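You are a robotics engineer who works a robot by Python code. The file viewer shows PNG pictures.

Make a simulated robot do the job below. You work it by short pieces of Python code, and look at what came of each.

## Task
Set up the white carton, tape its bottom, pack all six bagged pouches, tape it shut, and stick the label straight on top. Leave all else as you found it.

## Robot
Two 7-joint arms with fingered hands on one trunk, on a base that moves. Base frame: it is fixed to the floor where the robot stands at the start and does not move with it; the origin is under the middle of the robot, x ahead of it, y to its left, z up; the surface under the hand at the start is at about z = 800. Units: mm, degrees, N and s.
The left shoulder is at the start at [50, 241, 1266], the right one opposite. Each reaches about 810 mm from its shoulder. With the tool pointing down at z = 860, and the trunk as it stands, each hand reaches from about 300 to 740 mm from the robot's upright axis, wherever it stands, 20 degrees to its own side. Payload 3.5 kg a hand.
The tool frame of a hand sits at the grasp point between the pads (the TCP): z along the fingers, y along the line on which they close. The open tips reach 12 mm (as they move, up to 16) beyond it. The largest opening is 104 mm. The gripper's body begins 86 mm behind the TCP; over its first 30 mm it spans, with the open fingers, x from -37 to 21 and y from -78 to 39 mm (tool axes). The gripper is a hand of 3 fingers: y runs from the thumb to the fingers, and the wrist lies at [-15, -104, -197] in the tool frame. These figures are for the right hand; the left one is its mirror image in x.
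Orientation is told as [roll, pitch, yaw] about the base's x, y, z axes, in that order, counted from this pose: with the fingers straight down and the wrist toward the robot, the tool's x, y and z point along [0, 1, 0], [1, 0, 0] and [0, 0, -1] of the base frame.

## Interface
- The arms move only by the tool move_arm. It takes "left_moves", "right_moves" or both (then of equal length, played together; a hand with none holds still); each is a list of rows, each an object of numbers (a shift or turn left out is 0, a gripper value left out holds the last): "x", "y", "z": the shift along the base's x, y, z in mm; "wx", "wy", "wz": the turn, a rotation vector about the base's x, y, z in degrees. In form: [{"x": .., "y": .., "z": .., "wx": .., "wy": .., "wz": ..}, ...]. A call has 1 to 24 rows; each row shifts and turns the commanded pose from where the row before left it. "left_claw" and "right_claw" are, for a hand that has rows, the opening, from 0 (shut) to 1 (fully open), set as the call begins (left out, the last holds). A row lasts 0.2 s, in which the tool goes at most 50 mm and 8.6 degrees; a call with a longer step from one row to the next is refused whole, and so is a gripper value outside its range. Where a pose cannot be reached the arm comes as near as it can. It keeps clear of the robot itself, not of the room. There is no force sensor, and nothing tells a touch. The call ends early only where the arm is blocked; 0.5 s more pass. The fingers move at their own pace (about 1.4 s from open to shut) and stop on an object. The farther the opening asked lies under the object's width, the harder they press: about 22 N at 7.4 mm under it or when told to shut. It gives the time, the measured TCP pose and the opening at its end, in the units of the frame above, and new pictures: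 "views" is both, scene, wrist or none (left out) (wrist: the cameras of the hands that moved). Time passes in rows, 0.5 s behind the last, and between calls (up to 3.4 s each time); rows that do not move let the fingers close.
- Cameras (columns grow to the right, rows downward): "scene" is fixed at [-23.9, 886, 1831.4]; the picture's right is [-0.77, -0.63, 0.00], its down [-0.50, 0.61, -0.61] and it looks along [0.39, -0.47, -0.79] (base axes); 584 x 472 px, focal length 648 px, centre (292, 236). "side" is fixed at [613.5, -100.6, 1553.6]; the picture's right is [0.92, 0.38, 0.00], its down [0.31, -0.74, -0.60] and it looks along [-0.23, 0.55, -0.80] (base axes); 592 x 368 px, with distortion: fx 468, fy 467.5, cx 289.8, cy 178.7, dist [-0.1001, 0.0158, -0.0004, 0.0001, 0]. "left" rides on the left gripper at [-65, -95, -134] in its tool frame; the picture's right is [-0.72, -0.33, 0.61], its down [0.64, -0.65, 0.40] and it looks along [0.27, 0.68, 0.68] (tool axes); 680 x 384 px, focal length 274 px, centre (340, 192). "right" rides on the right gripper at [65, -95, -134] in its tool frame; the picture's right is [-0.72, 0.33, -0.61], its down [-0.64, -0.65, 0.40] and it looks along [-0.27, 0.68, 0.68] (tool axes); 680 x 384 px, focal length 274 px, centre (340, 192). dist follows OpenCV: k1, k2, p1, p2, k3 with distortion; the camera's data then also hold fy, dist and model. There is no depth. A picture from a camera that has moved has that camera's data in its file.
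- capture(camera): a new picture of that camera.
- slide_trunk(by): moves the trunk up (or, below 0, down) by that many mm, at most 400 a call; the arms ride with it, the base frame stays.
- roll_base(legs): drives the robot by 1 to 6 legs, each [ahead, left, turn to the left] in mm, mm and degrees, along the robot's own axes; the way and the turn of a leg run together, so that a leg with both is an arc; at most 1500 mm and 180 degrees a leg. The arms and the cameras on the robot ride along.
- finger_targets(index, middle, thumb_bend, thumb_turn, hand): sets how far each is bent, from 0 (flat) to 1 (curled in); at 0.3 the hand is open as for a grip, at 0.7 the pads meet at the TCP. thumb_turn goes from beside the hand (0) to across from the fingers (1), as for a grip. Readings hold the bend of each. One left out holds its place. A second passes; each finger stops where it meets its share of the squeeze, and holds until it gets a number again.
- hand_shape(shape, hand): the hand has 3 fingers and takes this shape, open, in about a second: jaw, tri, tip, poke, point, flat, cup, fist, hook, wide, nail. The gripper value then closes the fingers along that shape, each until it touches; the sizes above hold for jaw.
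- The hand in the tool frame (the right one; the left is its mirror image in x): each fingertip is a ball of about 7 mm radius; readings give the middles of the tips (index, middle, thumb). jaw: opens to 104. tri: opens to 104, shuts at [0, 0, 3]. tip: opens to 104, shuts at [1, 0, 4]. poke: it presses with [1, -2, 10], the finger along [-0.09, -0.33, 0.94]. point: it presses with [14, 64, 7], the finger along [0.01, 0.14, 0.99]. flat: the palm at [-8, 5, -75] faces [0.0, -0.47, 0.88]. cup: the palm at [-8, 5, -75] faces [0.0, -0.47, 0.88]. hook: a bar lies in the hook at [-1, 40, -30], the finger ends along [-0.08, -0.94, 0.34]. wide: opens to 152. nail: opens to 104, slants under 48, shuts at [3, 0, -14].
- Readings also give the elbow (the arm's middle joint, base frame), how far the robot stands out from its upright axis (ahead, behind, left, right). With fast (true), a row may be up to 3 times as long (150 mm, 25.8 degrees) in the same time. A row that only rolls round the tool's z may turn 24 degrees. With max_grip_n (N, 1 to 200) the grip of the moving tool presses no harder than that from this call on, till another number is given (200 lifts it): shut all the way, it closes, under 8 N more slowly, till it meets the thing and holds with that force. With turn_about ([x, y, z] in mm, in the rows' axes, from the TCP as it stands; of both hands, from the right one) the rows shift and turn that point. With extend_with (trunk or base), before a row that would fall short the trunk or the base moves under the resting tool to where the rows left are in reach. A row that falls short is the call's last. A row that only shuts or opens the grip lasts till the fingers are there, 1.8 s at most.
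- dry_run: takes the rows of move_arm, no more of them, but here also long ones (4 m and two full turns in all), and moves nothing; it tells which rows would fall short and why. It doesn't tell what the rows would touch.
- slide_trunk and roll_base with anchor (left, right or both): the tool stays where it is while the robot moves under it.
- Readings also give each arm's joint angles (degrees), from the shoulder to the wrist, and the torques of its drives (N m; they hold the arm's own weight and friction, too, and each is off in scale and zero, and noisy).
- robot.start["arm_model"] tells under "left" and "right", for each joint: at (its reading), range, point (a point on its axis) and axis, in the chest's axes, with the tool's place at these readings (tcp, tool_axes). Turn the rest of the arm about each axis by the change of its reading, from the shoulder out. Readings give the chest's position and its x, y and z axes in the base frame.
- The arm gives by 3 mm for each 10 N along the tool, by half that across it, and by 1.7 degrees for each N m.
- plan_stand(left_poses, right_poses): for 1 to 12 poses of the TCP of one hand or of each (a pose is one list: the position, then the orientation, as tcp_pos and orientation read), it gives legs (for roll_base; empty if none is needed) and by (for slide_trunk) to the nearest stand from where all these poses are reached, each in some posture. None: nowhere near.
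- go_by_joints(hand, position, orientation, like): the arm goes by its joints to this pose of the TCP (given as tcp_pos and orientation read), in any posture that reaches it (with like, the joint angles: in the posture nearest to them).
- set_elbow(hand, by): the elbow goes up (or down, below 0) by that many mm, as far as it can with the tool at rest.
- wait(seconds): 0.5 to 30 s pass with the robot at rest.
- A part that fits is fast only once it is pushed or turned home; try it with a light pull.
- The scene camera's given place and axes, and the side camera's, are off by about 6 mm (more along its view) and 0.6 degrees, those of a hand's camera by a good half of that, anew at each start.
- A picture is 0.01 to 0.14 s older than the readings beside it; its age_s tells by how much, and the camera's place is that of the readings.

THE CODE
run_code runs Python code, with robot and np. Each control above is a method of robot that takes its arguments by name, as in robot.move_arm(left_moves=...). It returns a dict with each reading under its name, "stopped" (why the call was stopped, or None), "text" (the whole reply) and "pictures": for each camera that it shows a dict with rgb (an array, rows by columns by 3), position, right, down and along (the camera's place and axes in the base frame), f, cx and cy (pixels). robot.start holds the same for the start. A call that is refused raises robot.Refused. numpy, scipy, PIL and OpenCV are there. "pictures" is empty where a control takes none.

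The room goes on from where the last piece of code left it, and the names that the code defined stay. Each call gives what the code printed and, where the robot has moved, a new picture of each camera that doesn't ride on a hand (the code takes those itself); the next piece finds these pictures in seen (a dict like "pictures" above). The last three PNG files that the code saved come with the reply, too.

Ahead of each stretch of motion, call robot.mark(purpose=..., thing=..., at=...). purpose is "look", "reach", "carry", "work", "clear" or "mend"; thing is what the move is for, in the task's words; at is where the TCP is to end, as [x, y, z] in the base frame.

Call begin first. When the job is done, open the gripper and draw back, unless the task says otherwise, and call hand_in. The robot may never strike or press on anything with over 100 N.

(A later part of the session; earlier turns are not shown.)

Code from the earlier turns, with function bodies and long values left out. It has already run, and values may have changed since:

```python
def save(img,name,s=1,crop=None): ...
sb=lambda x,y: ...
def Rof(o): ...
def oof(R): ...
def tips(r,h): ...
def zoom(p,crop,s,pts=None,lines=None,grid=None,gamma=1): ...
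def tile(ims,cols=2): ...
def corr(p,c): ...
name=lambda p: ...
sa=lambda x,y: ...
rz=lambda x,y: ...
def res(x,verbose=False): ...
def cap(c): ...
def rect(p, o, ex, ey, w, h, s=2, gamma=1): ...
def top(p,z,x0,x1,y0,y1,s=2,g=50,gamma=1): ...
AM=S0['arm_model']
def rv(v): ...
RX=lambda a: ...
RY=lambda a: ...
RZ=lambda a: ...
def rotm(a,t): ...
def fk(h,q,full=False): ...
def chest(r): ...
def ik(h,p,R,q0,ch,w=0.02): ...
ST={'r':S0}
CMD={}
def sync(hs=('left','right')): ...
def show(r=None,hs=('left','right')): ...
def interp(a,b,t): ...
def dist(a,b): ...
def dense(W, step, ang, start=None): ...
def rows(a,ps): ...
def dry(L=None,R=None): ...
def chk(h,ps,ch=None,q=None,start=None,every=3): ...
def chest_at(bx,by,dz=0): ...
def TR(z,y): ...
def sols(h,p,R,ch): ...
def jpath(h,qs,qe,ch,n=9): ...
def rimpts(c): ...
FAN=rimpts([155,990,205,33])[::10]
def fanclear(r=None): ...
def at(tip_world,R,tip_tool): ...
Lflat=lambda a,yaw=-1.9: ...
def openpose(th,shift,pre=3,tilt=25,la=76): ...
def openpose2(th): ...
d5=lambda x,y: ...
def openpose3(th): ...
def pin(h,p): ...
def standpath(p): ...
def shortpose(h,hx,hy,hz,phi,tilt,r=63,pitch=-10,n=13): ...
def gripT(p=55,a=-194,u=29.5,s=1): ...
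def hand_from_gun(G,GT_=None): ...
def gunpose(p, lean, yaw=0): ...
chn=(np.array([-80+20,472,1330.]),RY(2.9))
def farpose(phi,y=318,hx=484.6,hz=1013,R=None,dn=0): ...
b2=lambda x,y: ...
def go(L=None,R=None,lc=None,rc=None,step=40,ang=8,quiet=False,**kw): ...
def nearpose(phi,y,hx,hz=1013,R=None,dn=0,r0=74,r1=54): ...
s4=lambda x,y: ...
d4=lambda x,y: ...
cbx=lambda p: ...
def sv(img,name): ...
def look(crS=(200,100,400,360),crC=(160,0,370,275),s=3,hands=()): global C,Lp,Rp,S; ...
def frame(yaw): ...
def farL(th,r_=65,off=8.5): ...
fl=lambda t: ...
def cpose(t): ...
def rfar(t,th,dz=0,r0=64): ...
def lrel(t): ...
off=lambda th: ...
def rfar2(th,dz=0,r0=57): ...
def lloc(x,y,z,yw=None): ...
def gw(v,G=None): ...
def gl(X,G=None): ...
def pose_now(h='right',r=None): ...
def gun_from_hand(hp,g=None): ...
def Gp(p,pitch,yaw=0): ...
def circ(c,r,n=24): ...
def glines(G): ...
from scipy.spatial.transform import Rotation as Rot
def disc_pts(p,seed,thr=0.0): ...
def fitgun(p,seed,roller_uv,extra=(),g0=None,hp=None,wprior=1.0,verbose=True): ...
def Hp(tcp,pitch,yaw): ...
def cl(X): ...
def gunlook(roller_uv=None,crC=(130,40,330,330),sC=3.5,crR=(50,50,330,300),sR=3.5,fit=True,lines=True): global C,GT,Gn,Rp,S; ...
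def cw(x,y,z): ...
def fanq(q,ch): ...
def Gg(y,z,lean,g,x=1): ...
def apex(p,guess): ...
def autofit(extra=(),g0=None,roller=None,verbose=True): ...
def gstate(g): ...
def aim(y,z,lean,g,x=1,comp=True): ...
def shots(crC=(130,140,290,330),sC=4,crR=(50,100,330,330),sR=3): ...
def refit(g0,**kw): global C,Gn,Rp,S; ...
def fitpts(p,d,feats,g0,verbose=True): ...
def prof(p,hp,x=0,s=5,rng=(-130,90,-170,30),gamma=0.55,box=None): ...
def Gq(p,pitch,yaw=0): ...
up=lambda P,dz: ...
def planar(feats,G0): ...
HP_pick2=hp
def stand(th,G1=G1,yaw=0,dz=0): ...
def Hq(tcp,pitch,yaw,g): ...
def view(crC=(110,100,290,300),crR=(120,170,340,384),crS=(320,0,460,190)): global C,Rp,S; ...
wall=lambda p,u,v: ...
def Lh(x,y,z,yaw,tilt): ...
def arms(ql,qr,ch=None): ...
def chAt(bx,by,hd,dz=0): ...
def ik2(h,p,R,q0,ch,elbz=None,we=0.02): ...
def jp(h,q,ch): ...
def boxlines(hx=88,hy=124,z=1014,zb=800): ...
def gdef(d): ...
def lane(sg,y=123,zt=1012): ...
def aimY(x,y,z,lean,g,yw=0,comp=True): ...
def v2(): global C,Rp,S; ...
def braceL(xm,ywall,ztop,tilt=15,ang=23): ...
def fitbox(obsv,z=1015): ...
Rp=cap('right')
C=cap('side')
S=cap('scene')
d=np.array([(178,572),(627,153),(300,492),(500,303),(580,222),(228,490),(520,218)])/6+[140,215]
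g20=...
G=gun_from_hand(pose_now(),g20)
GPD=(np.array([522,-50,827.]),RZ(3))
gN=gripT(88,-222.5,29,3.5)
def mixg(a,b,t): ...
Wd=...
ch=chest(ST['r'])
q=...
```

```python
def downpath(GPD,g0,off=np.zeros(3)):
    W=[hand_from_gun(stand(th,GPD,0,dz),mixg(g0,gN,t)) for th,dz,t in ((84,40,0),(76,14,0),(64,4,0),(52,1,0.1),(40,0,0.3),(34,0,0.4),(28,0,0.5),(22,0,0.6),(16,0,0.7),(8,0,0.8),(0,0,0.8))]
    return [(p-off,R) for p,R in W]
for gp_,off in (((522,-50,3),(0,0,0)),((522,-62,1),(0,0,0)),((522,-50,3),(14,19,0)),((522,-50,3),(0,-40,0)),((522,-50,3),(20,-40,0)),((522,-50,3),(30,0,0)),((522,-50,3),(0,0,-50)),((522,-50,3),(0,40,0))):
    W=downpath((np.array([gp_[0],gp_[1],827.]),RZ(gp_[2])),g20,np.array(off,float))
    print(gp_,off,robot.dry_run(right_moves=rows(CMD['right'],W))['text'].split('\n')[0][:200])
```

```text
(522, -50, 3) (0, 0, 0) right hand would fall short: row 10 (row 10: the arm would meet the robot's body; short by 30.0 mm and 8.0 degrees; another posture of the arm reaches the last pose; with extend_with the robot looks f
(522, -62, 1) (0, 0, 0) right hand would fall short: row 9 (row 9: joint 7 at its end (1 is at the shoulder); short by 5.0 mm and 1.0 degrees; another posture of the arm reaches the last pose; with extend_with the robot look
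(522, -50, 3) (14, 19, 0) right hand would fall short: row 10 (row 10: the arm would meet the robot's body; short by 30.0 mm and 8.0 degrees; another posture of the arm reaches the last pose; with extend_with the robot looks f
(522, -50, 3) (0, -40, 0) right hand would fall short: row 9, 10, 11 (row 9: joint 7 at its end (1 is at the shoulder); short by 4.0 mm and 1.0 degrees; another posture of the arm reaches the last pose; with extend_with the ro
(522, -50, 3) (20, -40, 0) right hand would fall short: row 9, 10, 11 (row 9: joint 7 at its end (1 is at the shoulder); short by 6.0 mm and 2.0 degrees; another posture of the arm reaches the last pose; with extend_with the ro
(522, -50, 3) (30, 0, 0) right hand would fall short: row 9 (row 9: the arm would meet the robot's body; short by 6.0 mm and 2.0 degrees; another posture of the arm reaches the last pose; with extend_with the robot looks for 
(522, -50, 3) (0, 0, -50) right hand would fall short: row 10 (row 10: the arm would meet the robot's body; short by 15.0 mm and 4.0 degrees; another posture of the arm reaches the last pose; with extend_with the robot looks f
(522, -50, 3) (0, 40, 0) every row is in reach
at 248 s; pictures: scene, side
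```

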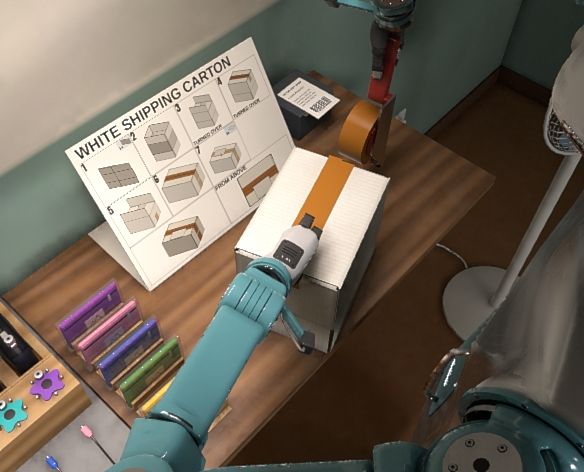

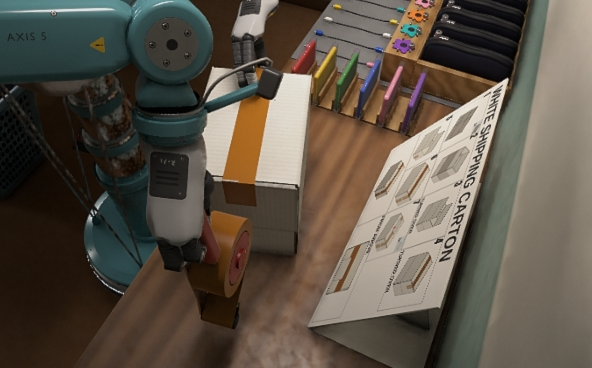

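```python
print(np.round(np.array(AM['right']['tool_axes'])@np.array(AM['right']['axis'][6]),3))
Lup=(CMD['left'][0]+[-10,35,45],CMD['left'][1])
Wd=downpath(GPD,g20)
robot.mark(purpose="clear",thing="carton",at=Lup[0].round().tolist())
go(L=[Lup],R=[interp(CMD['right'],(Wd[0][0]-[0,42,0],Wd[0][1]),0.45)],step=40,quiet=True)
robot.mark(purpose="carry",thing="tape gun",at=Wd[-1][0].round().tolist())
r=robot.roll_base(legs=[[0,42,0]]); ST['r']=r; sync(); CMD['right']=(CMD['right'][0]+[0,0,1],CMD['right'][1]); show()
t=robot.dry_run(right_moves=rows(CMD['right'],Wd))['text'];print(t)
if t.startswith('every'):
    go(R=Wd[:2],step=35); print(fanclear())
G=gun_from_hand(pose_now(),g20); Rp=cap('right');C=cap('side');S=cap('scene')
save(zoom(Rp,(140,200,320,384),5,gamma=0.6,grid=10,lines=glines(G)),'a.png'); save(zoom(S,(320,0,440,160),6,gamma=0.6,grid=10,lines=glines(G)),'b.png')
```

```text
[-0.   0.6  0.8]
t 251.2 stopped: None base [-97.0, 494.1, 0.5] chest [-79.5, 493.1, 1329.2]
  left [ 318.3  525.7 1052.5] [15.9, -22.4, -82.0] gap 70.4 bend [0.43, 0.43, 0.42, 0.99] err [0. 0. 0.] [0. 0. 0.] 
    q [74.1, 47.6, -95.3, 118.3, 55.2, -18.8, -0.8] tq [10.55, 1.5, 6.3, 1.92, -0.05, 0.67, 0.01] elb [149.3, 940.7, 1252.0]
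  right [ 467.7   65.3 1092.4] [0.8, 8.1, -75.8] gap 14.7 bend [0.65, 0.65, 0.62, 1.0] err [ 0.  0. -1.] [0. 0. 0.] 
    q [102.6, 46.7, -112.0, 71.5, 72.4, -83.0, 103.8] tq [17.08, -1.41, 5.92, -1.53, -0.56, 0.05, 0.06] elb [167.4, 56.1, 1354.1]
every row is in reach
right fingertips at the last pose, as now bent (base frame): [[303.0, -44.0, 834.0], [302.0, -45.0, 819.0], [299.0, -13.0, 828.0]]
t 252.7 stopped: None base [-97.0, 494.3, 0.5] chest [-79.7, 494.9, 1329.2]
  right [ 490.5  -21.1 1047.3] [11.7, 3.9, -76.4] gap 14.0 bend [0.65, 0.65, 0.62, 1.0] err [-0.1  3.3  0.4] [ 0.1 -0.1 -0.2] 
    q [95.4, 52.6, -113.1, 64.7, 64.1, -64.0, 105.4] tq [16.04, -0.91, 5.33, -1.35, -0.8, 0.35, 0.11] elb [149.0, 31.2, 1324.8]
306
at 253 s; pictures: scene, side, a.png, b.png
```

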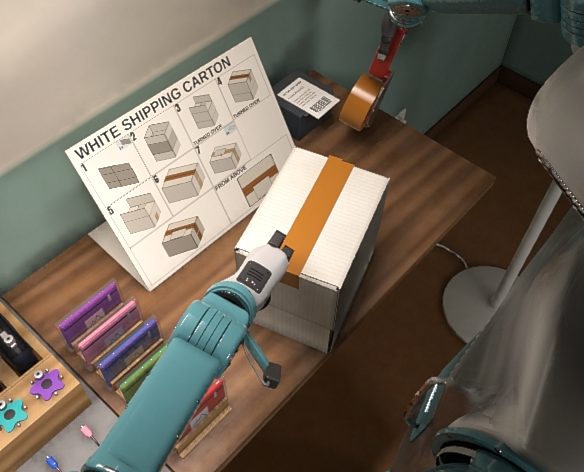

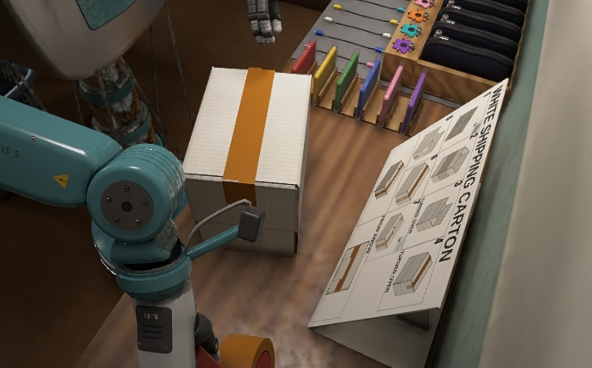

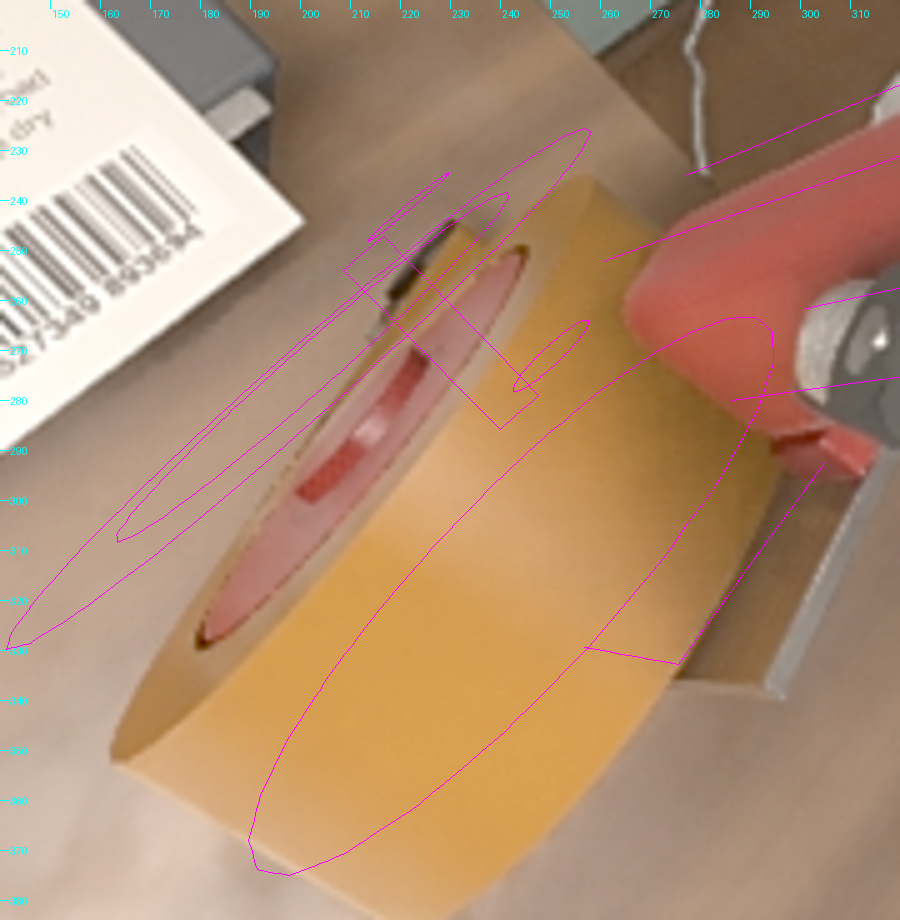

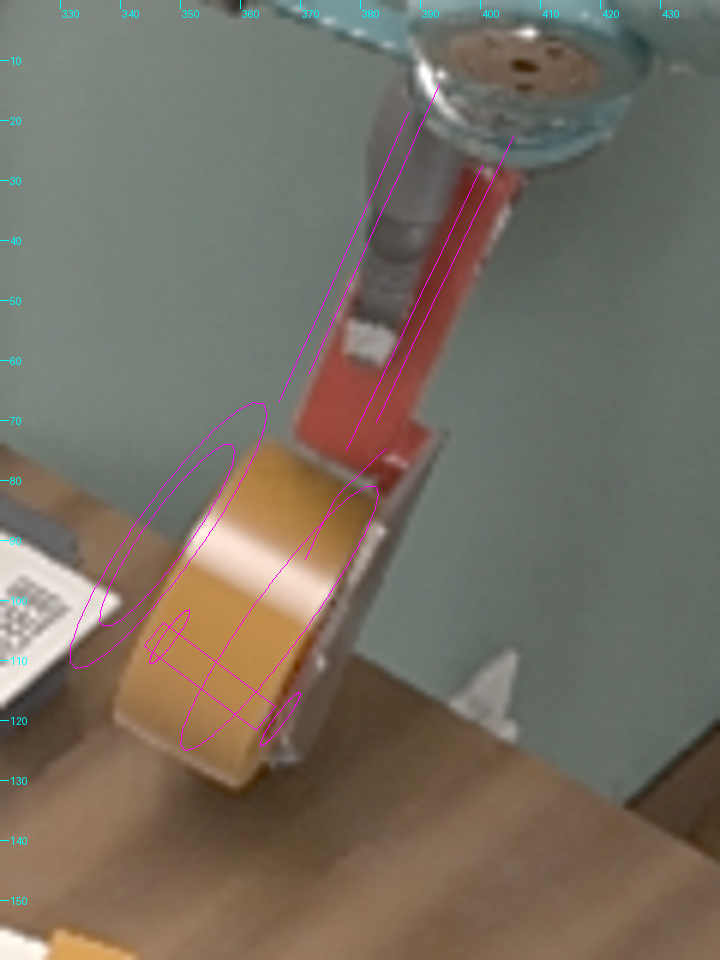

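```python
d=np.array([(201,643),(523,248),(350,505),(470,355),(275,585),(250,535),(440,295)])/5+[140,200]
g21=fitpts(Rp,d,[(Rp,[0,0,27],(223.5,253)),(Rp,[-180.6,71,-26],(294.5,338))],gdef(3))
G=gun_from_hand(pose_now(),g21); print(G[0],G[1].round(3))
print(g21[0],Rot.from_matrix(g21[1]@gripT(88)[1].T).as_rotvec(degrees=True).round(1))
Wd=downpath(GPD,g21)[2:]
for w in Wd: print(w[0].round(),np.round(oof(w[1]),1))
print(robot.dry_run(right_moves=rows(CMD['right'],Wd))['text'])
save(zoom(S,(320,0,440,160),6,gamma=0.6,grid=10,lines=glines(G)),'b.png')
```

```text
grip [-219.    27.7    2.7] rot [ -0.5 -35.6   4.9] res [ 1.1  0.3  0.8  1.1  0.4  0.1  1.9 -0.5 -1.  -0.2  0.5  1.3  0.   0.7 -0.1 -0.  -0.   0. ]
tips in gun [[-213.7   14.8    6.7]
 [-213.7   14.7   -8.3]
 [-217.4   46.5    1. ]]
[534.3 -41.3 831.8] [[ 0.2 -0.2  1. ]
 [ 0.   1.   0.2]
 [-1.  -0.   0.2]]
[-219.    27.7    2.7] [-1.9 -2.6  4.5]
[ 449.  -26. 1023.] [ 26.7   3.1 -83.3]
[ 407.  -28. 1000.] [ 38.4   2.1 -83.1]
[369. -30. 970.] [ 49.8   1.  -83.7]
[353. -31. 952.] [ 55.6   0.5 -84.1]
[339. -31. 933.] [ 61.3   0.2 -84.6]
[326. -32. 913.] [ 67.   -0.  -85.1]
[315. -32. 891.] [ 72.8  -0.2 -85.5]
[305. -33. 861.] [ 80.5  -0.2 -86.1]
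[299. -33. 830.] [ 88.5  -0.4 -86.1]
every row is in reach
right fingertips at the last pose, as now bent (base frame): [[303.0, -44.0, 834.0], [303.0, -44.0, 819.0], [300.0, -13.0, 829.0]]
at 253 s; pictures: scene, side, b.png
```

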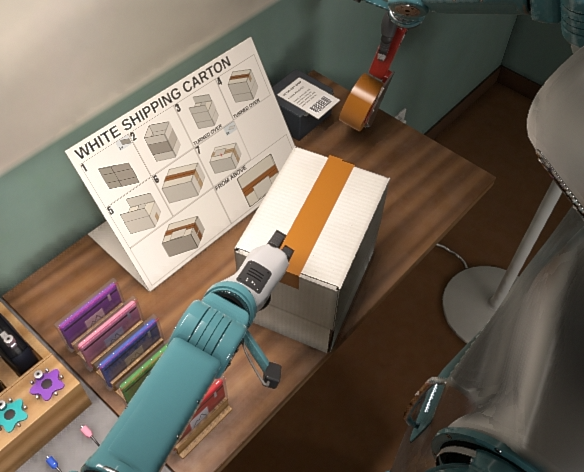

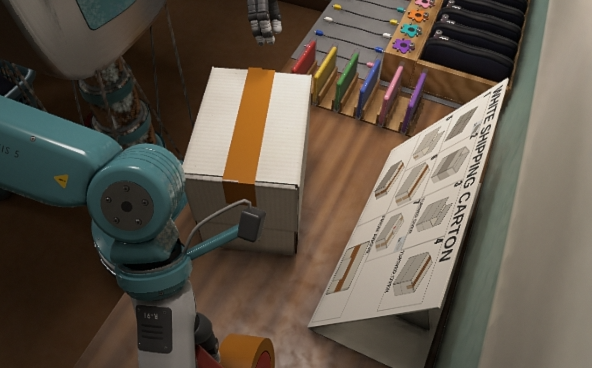

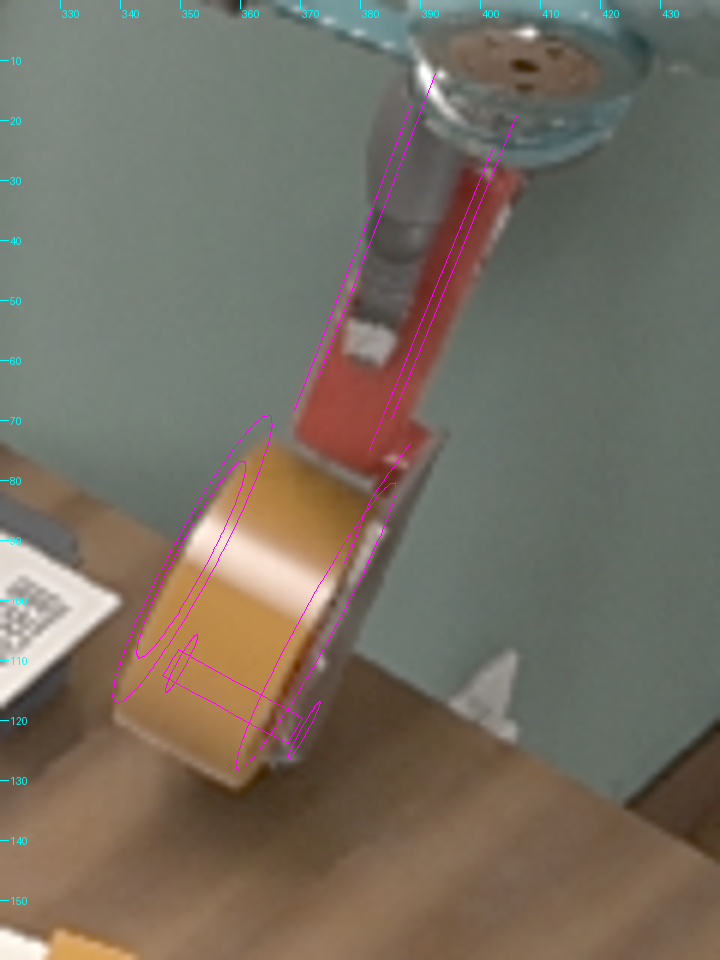

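```python
Wd=[(p+[0,0,2.],R) for p,R in Wd]
robot.mark(purpose="carry",thing="tape gun",at=Wd[-1][0].round().tolist())
go(R=Wd,step=35); print(fanclear())
G=gun_from_hand(pose_now(),g21); Rp=cap('right');C=cap('side');S=cap('scene')
save(zoom(Rp,(100,150,400,384),3.5,gamma=0.6,grid=20,lines=glines(G)),'a.png'); save(zoom(S,(330,70,520,240),5,gamma=0.6,grid=10,lines=glines(GPD)),'b.png')
```

```text
t 259.1 stopped: None base [-97.0, 494.3, 0.5] chest [-80.5, 495.9, 1328.7]
  right [298.8 -29.6 830.3] [88.8, -0.5, -86.1] gap 14.0 bend [0.66, 0.66, 0.62, 1.0] err [-0.2  3.3 -2. ] [-0.1 -0.3  0. ] 
    q [1.5, 13.1, 25.3, 38.8, 10.9, 44.9, 93.8] tq [3.89, 4.91, 0.78, 3.51, 0.01, 0.69, -0.04] elb [-38.8, 176.5, 1035.9]
266
at 259 s; pictures: scene, side, a.png, b.png
```

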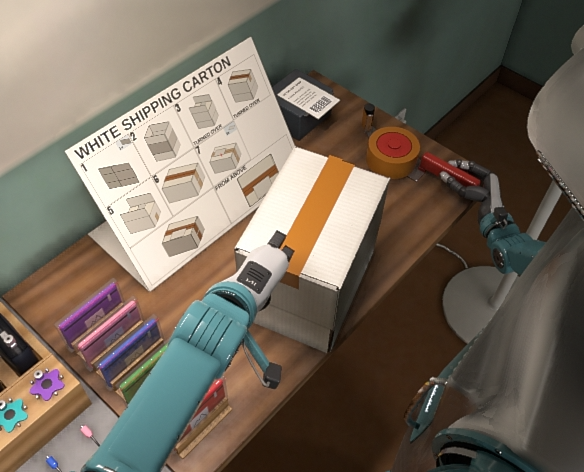

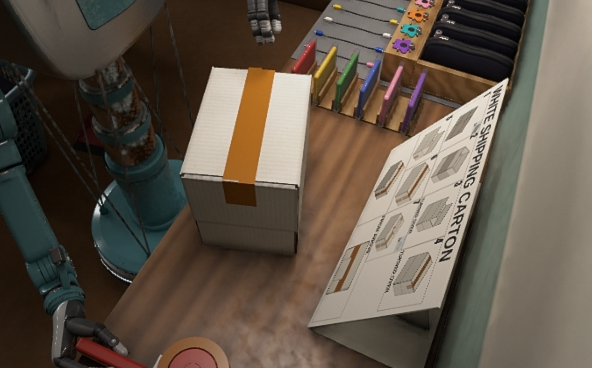

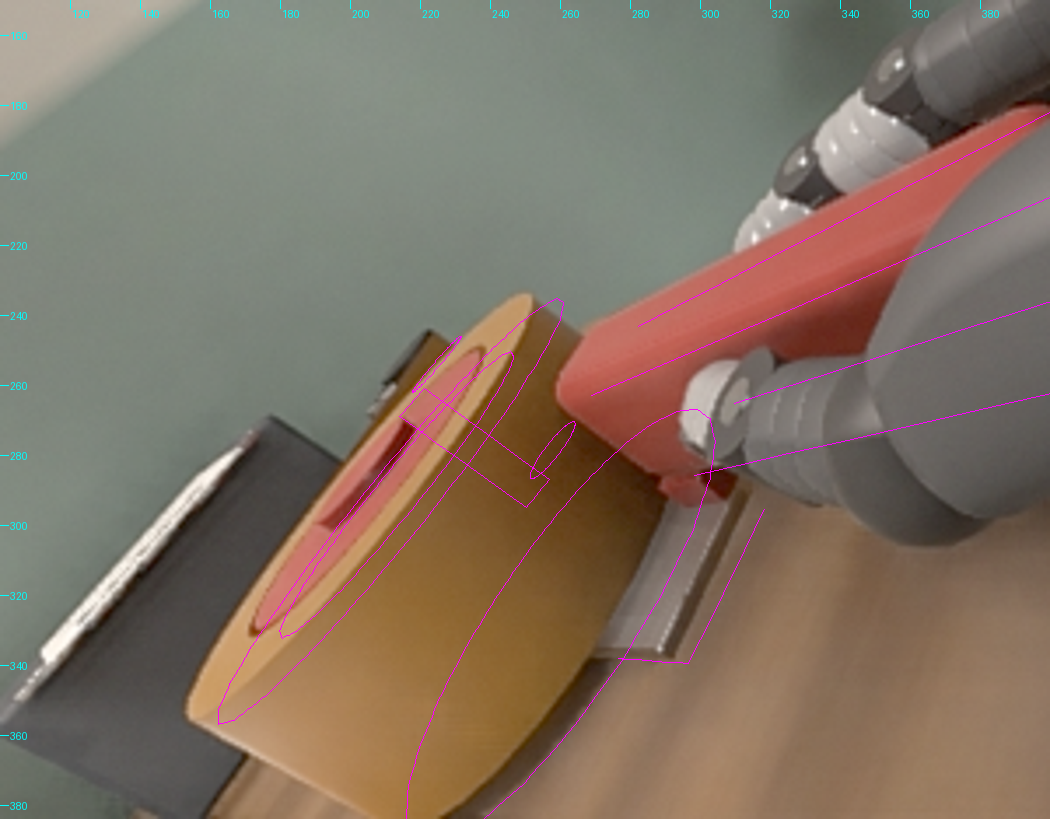

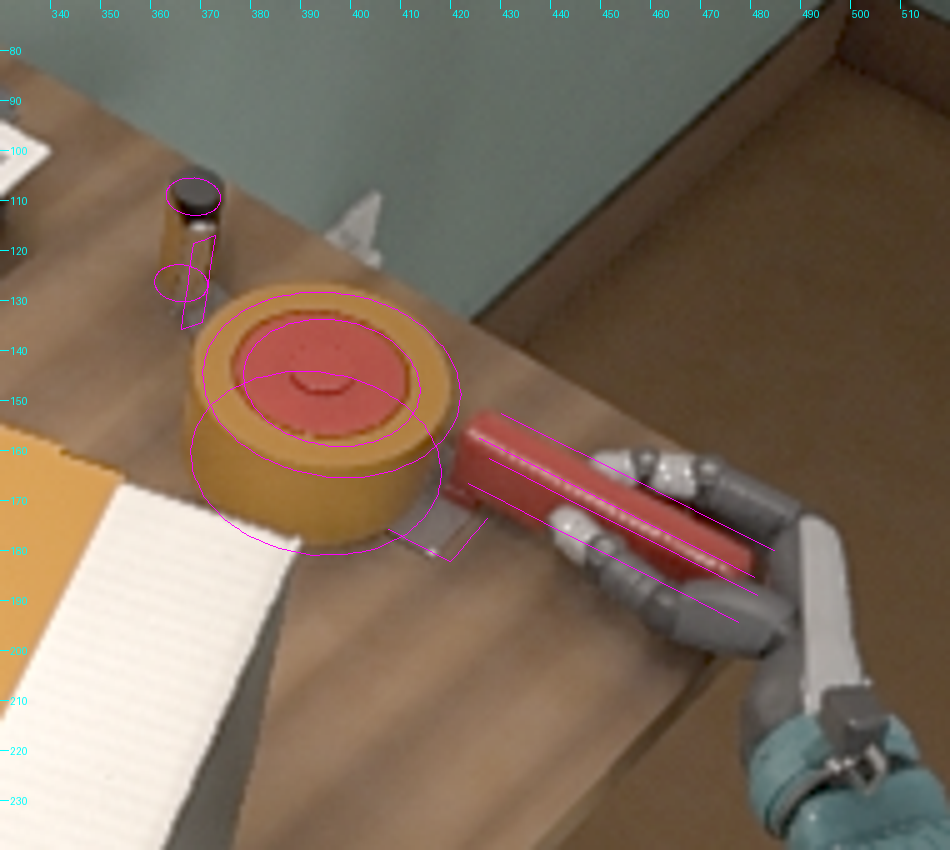

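```python
save(zoom(S,(220,130,420,360),4.5,grid=10),'a.png');save(zoom(C,(160,50,330,270),4.5,grid=10),'b.png')
print(FAN.min(0),FAN.max(0))
```

```text
[  16.5 -530.8  785. ] [ 189.7 -159.3 1195. ]
at 259 s; pictures: a.png, b.png
```

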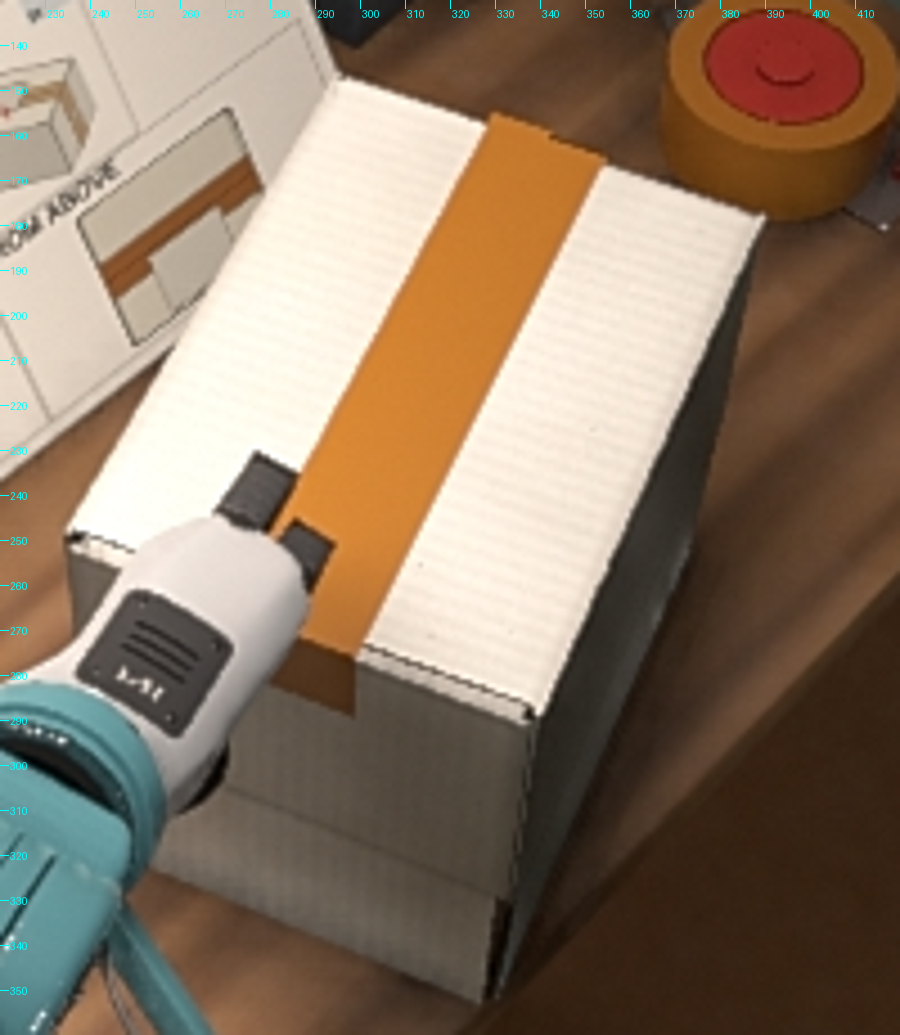

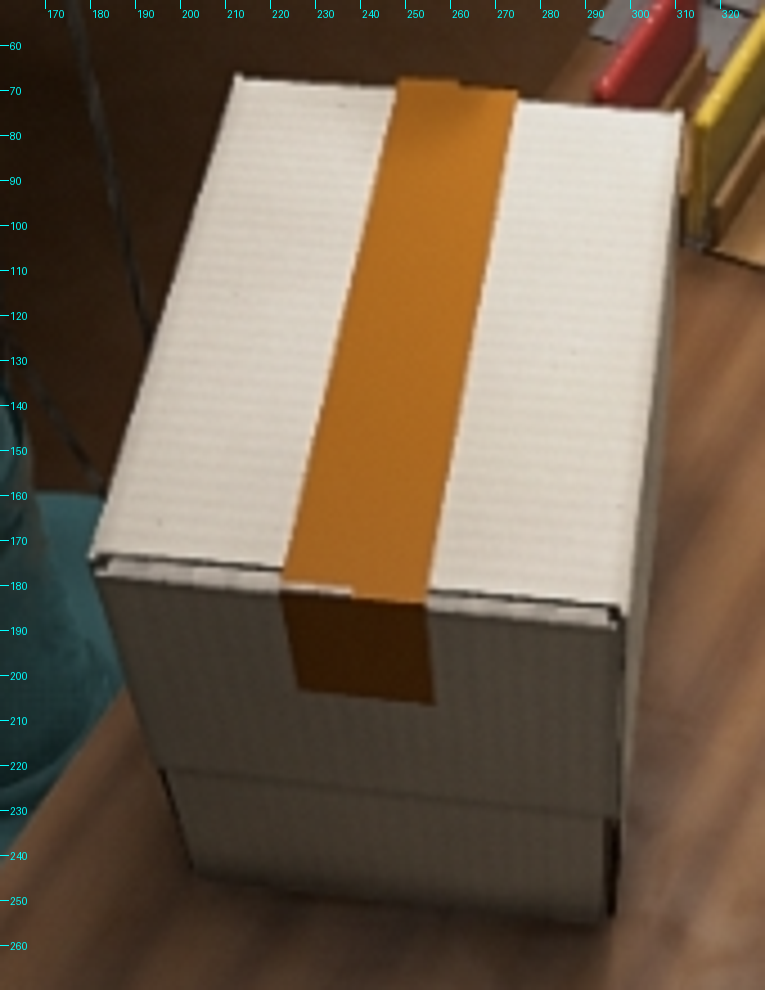

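```python
f_=lambda x,y,o:(o[0]+x/4.5,o[1]+y/4.5)
oS=(220,130);oC=(160,50)
obsv=[(S,f_(66,530,oS),(87,117)),(S,f_(767,215,oS),(-85,-119)),(S,f_(541,714,oS),(-85,120)),(S,f_(341,74,oS),(87,-120)),(C,f_(626,608,oC),(87,-120)),(C,f_(682,113,oC),(87,117)),(C,f_(236,73,oC),(-85,120)),(C,f_(91,556,oC),(-85,-119))]
x=fitbox(obsv); c1=np.array([x[0],x[1],0]); yaw1=x[2]; Rc=RZ(yaw1)
FT=np.array([2.5,33.,4.])  # mid of the two fingertips (left hand), opening 50
def fliphand(h,cen,yaw,phi,alpha,sq=0,ft=FT):
    sg=1 if h=='left' else -1
    a=np.radians(alpha)
    z=np.array([0,-sg*np.cos(a),-np.sin(a)]); y=np.array([0,-sg*np.sin(a),np.cos(a)])
    Rl=np.c_[np.cross(y,z),y,z]
    K=RZ(yaw)@RY(phi); R=K@Rl
    tip=np.array(cen,float)+K@np.array([0,sg*(123+7-sq),0])
    f=ft*np.array([sg,1,1])
    return (tip-R@f,R)
def flipseq(c0_,yaw0_,cE,yawE,za=938,a0=44,a1=8,zt=1030):
    out=[]
    cm=(np.array(c0_)+np.array(cE))/2
    for t,z,ph,al in ((0,za,0,a0),(0.05,za+35,0,a0-2),(0.2,zt-25,20,a0-5),(0.35,zt-5,55,a0-9),(0.5,zt-15,90,32),(0.65,zt-50,125,24),(0.85,zt-85,160,16),(1,1814-za+25,180,a1+2),(1,1814-za,180,a1)):
        cxy=np.array(c0_)*(1-t)+np.array(cE)*t
        out.append(([cxy[0],cxy[1],z],yaw0_*(1-min(1,t*1.6))+yawE*min(1,t*1.6),ph,al))
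    return out
seq=flipseq(c1[:2],yaw1,(385,385),0)
c,A=chest(ST['r']); b0=np.array(ST['r']['robot x, y, heading'][:2]+[0])
q0s={'left':np.array([70,40,-95,110,50,-20,0.]),'right':np.array([70,40,-95,110,50,-20,0.])}
def evalflip(bx,by,hd,dz,seq,verbose=False):
    ch=chAt(bx,by,hd,dz); out={}
    for h in('left','right'):
        W=[fliphand(h,*s) for s in seq]; q=q0s[h].copy(); q,e=ik(h,*W[0],q,ch); q,e=ik(h,*W[0],q,ch); em=e; fm=999; Q=[q]
        for P_ in dense({h:W[1:]},60,12,{h:W[0]})[h]:
            q,e=ik(h,*P_,q,ch); em=max(em,e); Q.append(q)
            if h=='right': fm=min(fm,fanq(q,ch)[0])
            if verbose: print(h[0],P_[0].round(),q.round(),round(e,1),*jp(h,q,ch))
        Q=np.array(Q); out[h]=(round(em,1),fm,Q[0].round().tolist(),Q[-1].round().tolist())
    return out
for bx,by,hd,dz in ((-97,390,0,0),(-97,390,0,-100),(-60,400,8,-100),(-160,390,0,-100),(-97,440,0,-100),(-97,494,0,0)):
    print(bx,by,hd,dz,evalflip(bx,by,hd,dz,seq))
```

```text
[357.2 354.4  16.1] [[-0.9, -0.4], [1.5, -0.9], [2.2, 0.2], [-0.4, -0.3], [-2.4, 0.2], [-2.1, 1.3], [2.3, 0.1], [-0.1, -0.2]]
-97 390 0 0 {'left': (np.float64(71.2), 999, [56.0, 46.0, -106.0, 78.0, 25.0, 45.0, 28.0], [80.0, 33.0, -145.0, 81.0, 69.0, 31.0, 170.0]), 'right': (np.float64(43.3), 176, [56.0, 19.0, -50.0, 11.0, 126.0, -98.0, -126.0], [37.0, 24.0, -33.0, 41.0, 102.0, -78.0, 72.0])}
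-97 390 0 -100 {'left': (np.float64(73.2), 999, [69.0, 57.0, -108.0, 99.0, 24.0, 34.0, 35.0], [94.0, 42.0, -145.0, 99.0, 71.0, 23.0, 170.0]), 'right': (np.float64(14.2), 154, [64.0, 19.0, -41.0, 11.0, 119.0, -109.0, -116.0], [35.0, 35.0, -32.0, 70.0, 105.0, -77.0, 93.0])}
-60 400 8 -100 {'left': (np.float64(69.3), 999, [71.0, 49.0, -111.0, 100.0, 24.0, 32.0, 35.0], [95.0, 32.0, -145.0, 99.0, 73.0, 23.0, 170.0]), 'right': (np.float64(0.0), 146, [42.0, 41.0, -36.0, 50.0, 134.0, -101.0, -104.0], [12.0, 44.0, -14.0, 89.0, 105.0, -74.0, 97.0])}
-160 390 0 -100 {'left': (np.float64(89.3), 999, [72.0, 48.0, -108.0, 84.0, 22.0, 41.0, 43.0], [94.0, 36.0, -145.0, 90.0, 77.0, 24.0, 170.0]), 'right': (np.float64(49.1), 170, [67.0, 19.0, -51.0, 11.0, 129.0, -100.0, -116.0], [51.0, 25.0, -37.0, 42.0, 105.0, -82.0, 82.0])}
-97 440 0 -100 {'left': (np.float64(62.5), 999, [68.0, 51.0, -107.0, 101.0, 32.0, 27.0, 28.0], [95.0, 34.0, -145.0, 98.0, 77.0, 23.0, 170.0]), 'right': (np.float64(23.5), 172, [64.0, 24.0, -47.0, 11.0, 125.0, -111.0, -118.0], [36.0, 38.0, -32.0, 64.0, 109.0, -81.0, 87.0])}
-97 494 0 0 {'left': (np.float64(56.1), 999, [55.0, 35.0, -104.0, 81.0, 34.0, 33.0, 20.0], [80.0, 20.0, -145.0, 79.0, 80.0, 28.0, 170.0]), 'right': (np.float64(63.9), 208, [58.0, 29.0, -62.0, 11.0, 136.0, -101.0, -130.0], [49.0, 25.0, -36.0, 12.0, 106.0, -89.0, 53.0])}
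at 259 s; pictures: none, as the robot has not moved
```

```python
q0s={'left':np.array([42,41,-36,60,130,-95,-104.]),'right':np.array([42,41,-36,60,130,-95,-104.])}
seq=flipseq(c1[:2],yaw1,(375,380),2)
for bx,by,hd,dz in ((-60,380,0,-100),(-30,380,0,-100),(-30,380,0,0),(-50,340,8,-100),(-50,340,8,0),(-50,340,8,-50),(-30,420,0,-50),(-60,300,12,-50)):
    print(bx,by,hd,dz,evalflip(bx,by,hd,dz,seq))
```

```text
-60 380 0 -100 {'left': (np.float64(0.0), 999, [4.0, 42.0, -20.0, 106.0, 119.0, -49.0, -83.0], [23.0, 38.0, -28.0, 87.0, 102.0, -72.0, 100.0]), 'right': (np.float64(0.0), 137, [54.0, 27.0, -45.0, 35.0, 130.0, -103.0, -107.0], [27.0, 38.0, -30.0, 81.0, 105.0, -75.0, 96.0])}
-30 380 0 -100 {'left': (np.float64(0.0), 999, [-2.0, 43.0, -17.0, 112.0, 119.0, -47.0, -83.0], [17.0, 41.0, -25.0, 95.0, 102.0, -69.0, 102.0]), 'right': (np.float64(0.0), 129, [45.0, 33.0, -41.0, 53.0, 131.0, -98.0, -102.0], [21.0, 41.0, -27.0, 89.0, 104.0, -74.0, 98.0])}
-30 380 0 0 {'left': (np.float64(0.0), 999, [-2.0, 32.0, -19.0, 92.0, 120.0, -57.0, -101.0], [16.0, 31.0, -26.0, 74.0, 99.0, -71.0, 84.0]), 'right': (np.float64(8.8), 156, [52.0, 18.0, -43.0, 12.0, 120.0, -106.0, -128.0], [21.0, 32.0, -30.0, 68.0, 102.0, -74.0, 80.0])}
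-50 340 8 -100 {'left': (np.float64(0.0), 999, [13.0, 39.0, -24.0, 99.0, 120.0, -59.0, -84.0], [33.0, 35.0, -36.0, 77.0, 105.0, -77.0, 94.0]), 'right': (np.float64(0.0), 105, [36.0, 38.0, -31.0, 62.0, 129.0, -92.0, -98.0], [13.0, 42.0, -19.0, 95.0, 101.0, -70.0, 102.0])}
-50 340 8 0 {'left': (np.float64(0.0), 999, [13.0, 29.0, -25.0, 78.0, 120.0, -66.0, -102.0], [33.0, 25.0, -37.0, 52.0, 103.0, -77.0, 75.0]), 'right': (np.float64(0.1), 139, [45.0, 24.0, -40.0, 23.0, 125.0, -102.0, -123.0], [14.0, 32.0, -22.0, 74.0, 99.0, -70.0, 84.0])}
-50 340 8 -50 {'left': (np.float64(0.0), 999, [12.0, 34.0, -25.0, 89.0, 120.0, -62.0, -93.0], [32.0, 31.0, -36.0, 67.0, 104.0, -77.0, 85.0]), 'right': (np.float64(0.0), 122, [38.0, 33.0, -35.0, 49.0, 128.0, -95.0, -108.0], [13.0, 37.0, -21.0, 85.0, 100.0, -69.0, 94.0])}
-30 420 0 -50 {'left': (np.float64(0.0), 999, [0.0, 37.0, -25.0, 105.0, 116.0, -45.0, -90.0], [17.0, 34.0, -31.0, 88.0, 97.0, -65.0, 98.0]), 'right': (np.float64(0.1), 160, [53.0, 27.0, -49.0, 23.0, 130.0, -110.0, -120.0], [20.0, 40.0, -27.0, 76.0, 106.0, -77.0, 85.0])}
-60 300 12 -50 {'left': (np.float64(0.0), 999, [20.0, 32.0, -27.0, 79.0, 121.0, -70.0, -95.0], [42.0, 27.0, -43.0, 50.0, 107.0, -82.0, 77.0]), 'right': (np.float64(0.0), 100, [34.0, 34.0, -31.0, 55.0, 126.0, -90.0, -104.0], [10.0, 36.0, -19.0, 88.0, 97.0, -66.0, 98.0])}
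at 259 s; pictures: none, as the robot has not moved
```

```python
seq=flipseq(c1[:2],yaw1,(375,368),1)
print(evalflip(-35,390,0,-100,seq))
chF=chAt(-35,390,0,-100); ch=chest(ST['r']); off=ch[0]-chF[0]; print(off)
Pre={}
for h,sg in(('left',1),('right',-1)):
    p,R=fliphand(h,*seq[0]); Pre[h]=(p+Rc@[0,sg*50,50],R)
qb,e=ik('right',Pre['right'][0]+off,Pre['right'][1],np.array([45,33,-41,53,131,-98,-102.]),ch); print(qb.round(),e)
P0=pose_now(); Pa=(P0[0]+[-22,0,0],P0[1]); Pb=(P0[0]+[-25,0,65],RY(12)@P0[1])
qa=np.array(ST['r']['right_joint angles']); 
for P_ in (Pa,Pb): qa,e=ik('right',*P_,qa,ch)
def fkw(h,q,ch): x,Rt=fk(h,q); return (ch[0]+ch[1]@x,ch[1]@Rt)
JP=[]
for t in np.linspace(0,1,11):
    q=qa+(qb-qa)*t; P_=fkw('right',q,ch); JP.append(P_)
    print(round(t,1),P_[0].round(),np.round(oof(P_[1])),'cam',(P_[0]+P_[1]@[75,-95,-134]).round(),fanq(q,ch)[0],*jp('right',q,ch))
qL,e=ik('left',Pre['left'][0]+off,Pre['left'][1],np.array([0,43,-17,110,119,-47,-83.]),ch); print(qL.round(),e,ST['r']['left_joint angles'])
chk('left',[(Pre['left'][0]+off,Pre['left'][1])],every=1)
```

```text
{'left': (np.float64(0.0), 999, [-0.0, 43.0, -20.0, 112.0, 118.0, -46.0, -83.0], [20.0, 39.0, -29.0, 93.0, 100.0, -69.0, 103.0]), 'right': (np.float64(0.0), 132, [47.0, 33.0, -42.0, 49.0, 131.0, -100.0, -103.0], [20.0, 42.0, -25.0, 88.0, 106.0, -75.0, 96.0])}
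[-62.  104.3 100. ]
[  54.   37.  -44.   45.  135. -107. -101.] 0.03545597015367872
0.0 [274. -30. 895.] [ 77.   0. -86.] cam [154.  57. 999.] 253 [-135.  213. 1038.] [ 72.  61. 926.]
0.1 [337.  19. 860.] [ 67.   3. -77.] cam [227.  85. 986.] 247 [ -97.  200. 1032.] [133.  77. 929.]
0.2 [388.  85. 838.] [ 58.   5. -64.] cam [284. 126. 981.] 255 [ -58.  187. 1033.] [188.  93. 939.]
0.3 [418. 157. 833.] [ 52.   7. -46.] cam [321. 171. 984.] 271 [ -21.  175. 1038.] [237. 107. 954.]
0.4 [427. 222. 841.] [ 48.   6. -25.] cam [335. 209. 996.] 288 [  14.  162. 1049.] [279. 117. 972.]
0.5 [420. 271. 862.] [46.  3. -3.] cam [ 332.  230. 1014.] 294 [  47.  150. 1064.] [316. 123. 993.]
0.6 [404. 299. 891.] [44. -3. 19.] cam [ 320.  228. 1034.] 294 [  76.  138. 1083.] [ 347.  123. 1016.]
0.7 [385. 308. 927.] [ 41. -12.  40.] cam [ 309.  205. 1054.] 290 [ 101.  126. 1105.] [ 374.  116. 1041.]
0.8 [369. 302. 968.] [ 34. -24.  59.] cam [ 305.  167. 1070.] 285 [ 123.  114. 1130.] [ 395.  103. 1068.]
0.9 [ 358.  285. 1015.] [ 22. -36.  80.] cam [ 310.  124. 1082.] 281 [ 140.  103. 1157.] [ 412.   84. 1097.]
1.0 [ 350.  260. 1067.] [ -0. -46. 106.] cam [ 323.   83. 1092.] 278 [ 152.   91. 1185.] [ 424.   58. 1129.]
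[ -8.  48.  -5. 118. 122. -52. -77.] 0.00407586082345833 [74.1, 47.6, -95.3, 118.2, 55.2, -18.8, -0.8]
l 0 [ 291.  569. 1057.] [ 59.  59. -83. 121.  95. -14. -43.] e0.1 elb [  87.  982. 1232.]
l 1 [ 263.  612. 1062.] [ 26.  64. -48. 121. 126. -26. -78.] e0.0 elb [  11.  999. 1196.]
l 2 [ 236.  656. 1067.] [ -4.  59. -16. 118. 136. -42. -88.] e0.0 elb [ -57.  992. 1165.]
at 259 s; pictures: none, as the robot has not moved
```

```python
pos=[(330,0,925),(375,45,965),(400,90,1010),(405,140,1050),(395,190,1075),(380,225,1085),(365,250,1085),(356,258,1080),(352,260,1074)]
Wr=[Pa,Pb]+[(np.array(p,float),JP[i+1][1]) for i,p in enumerate(pos)]+[JP[-1]]
q=np.array(ST['r']['right_joint angles'])
for P_ in dense({'right':Wr},30,6)['right']:
    q,e=ik('right',*P_,q,ch)
    if any(np.allclose(P_[0],w[0]) for w in Wr): print('   ',P_[0].round(),q.round(),'%.1f'%e,jp('right',q,ch),fanq(q,ch)[0])
PL=(Pre['left'][0]+off,Pre['left'][1])
print(robot.dry_run(right_moves=rows(CMD['right'],Wr))['text']); dry(L=[PL])
```

```text
[277. -30. 830.] [-3. 12. 25. 43. 12. 45. 94.] 0.0 (array([ -61.,  179., 1035.]), array([ 73.,  61., 819.])) 275
    [274. -30. 895.] [-17.   5.  32.  86.  13.   7.  85.] 0.0 (array([-136.,  212., 1038.]), array([ 72.,  61., 926.])) 253
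    [330.   0. 925.] [-15.  12.  27.  97.  12. -16.  84.] 0.0 (array([-122.,  180., 1041.]), array([125.,  58., 994.])) 227
    [375.  45. 965.] [-12.  27.  18. 103.  23. -34.  82.] 0.0 (array([ -99.,  109., 1066.]), array([ 175.,   53., 1065.])) 219
    [ 400.   90. 1010.] [ -6.  46.   8. 104.  45. -40.  73.] 0.0 (array([ -61.,   36., 1119.]), array([ 219.,   40., 1131.])) 221
    [ 405.  140. 1050.] [  5.  56.  -1. 101.  70. -46.  50.] 0.0 (array([ -21.,    7., 1158.]), array([ 257.,   35., 1181.])) 225
    [ 395.  190. 1075.] [ 17.  54.  -7.  97.  87. -57.  25.] 0.0 (array([  16.,   14., 1160.]), array([ 291.,   42., 1206.])) 232
    [ 380.  225. 1085.] [ 27.  49. -11.  90.  97. -69.   1.] 0.0 (array([  50.,   32., 1155.]), array([ 323.,   49., 1210.])) 238
    [ 365.  250. 1085.] [ 33.  45. -16.  82. 106. -79. -22.] 0.0 (array([  77.,   49., 1153.]), array([ 353.,   58., 1199.])) 247
    [ 356.  258. 1080.] [ 40.  43. -23.  71. 116. -87. -47.] 0.0 (array([ 103.,   61., 1161.]), array([ 382.,   59., 1180.])) 254
    [ 352.  260. 1074.] [ 47.  41. -33.  59. 126. -96. -73.] 0.0 (array([ 127.,   73., 1173.]), array([ 406.,   59., 1156.])) 264
    [ 350.  260. 1067.] [  54.   37.  -44.   45.  136. -106. -101.] 0.0 (array([ 152.,   90., 1186.]), array([ 424.,   58., 1129.])) 278
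every row is in reach
right fingertips at the last pose, as now bent (base frame): [[339.0, 271.0, 1073.0], [358.0, 276.0, 1074.0], [350.0, 252.0, 1052.0]]
every row is in reach
left fingertips at the last pose, as now bent (base frame): [[238.0, 624.0, 1094.0], [254.0, 628.0, 1095.0], [227.0, 682.0, 1035.0]]
at 259 s; pictures: scene, side
```

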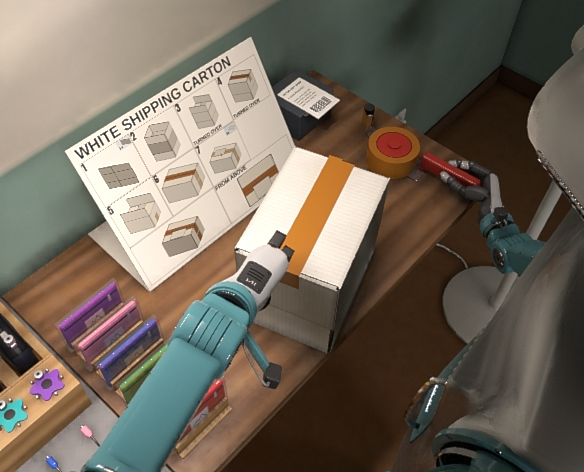

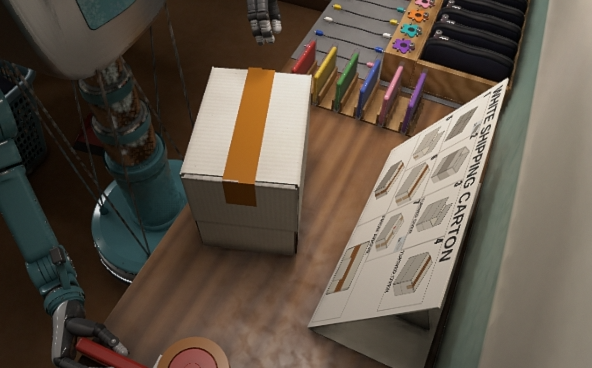

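```python
robot.mark(purpose="clear",thing="tape gun",at=Pb[0].round().tolist())
ST['r']=robot.move_arm(right_moves=[{}],right_claw=0.48)
go(R=Wr[:2],step=30,quiet=True)
robot.mark(purpose="reach",thing="carton",at=Wr[-1][0].round().tolist())
L0=CMD['left']; Wl=[interp(L0,PL,(i+1)/len(Wr[2:])) for i in range(len(Wr[2:]))]
go(L=Wl,R=Wr[2:],lc=0.33,step=48,ang=8.5); print(fanclear())
S=cap('scene'); save(zoom(S,(330,70,520,240),5,gamma=0.6,grid=10,lines=glines(GPD)),'b.png')
```

```text
t 268.7 stopped: None base [-97.0, 494.3, 0.5] chest [-79.9, 496.1, 1329.7]
  left [ 234.2  655.1 1068.4] [0.0, -46.0, -73.8] gap 49.5 bend [0.51, 0.5, 0.51, 1.0] err [-1.4 -0.6  1.4] [-0.   0.   0.1] 
    q [86.0, 75.4, -125.6, 118.9, 23.8, 34.5, 32.6] tq [7.07, 1.27, 4.96, 1.93, 0.43, 0.73, -0.05] elb [31.3, 1022.1, 1299.6]
  right [ 348.8  261.9 1066.2] [-0.2, -46.3, 106.5] gap 47.5 bend [0.5, 0.51, 0.52, 1.0] err [-1.2  1.6 -0.9] [ 0.3 -0.   0.2] 
    q [48.5, 30.7, -21.7, 45.5, 118.2, -112.8, -95.6] tq [14.39, 3.17, 2.13, 2.91, 0.67, -0.22, 0.07] elb [154.5, 112.6, 1161.4]
287
at 269 s; pictures: scene, side, b.png
```

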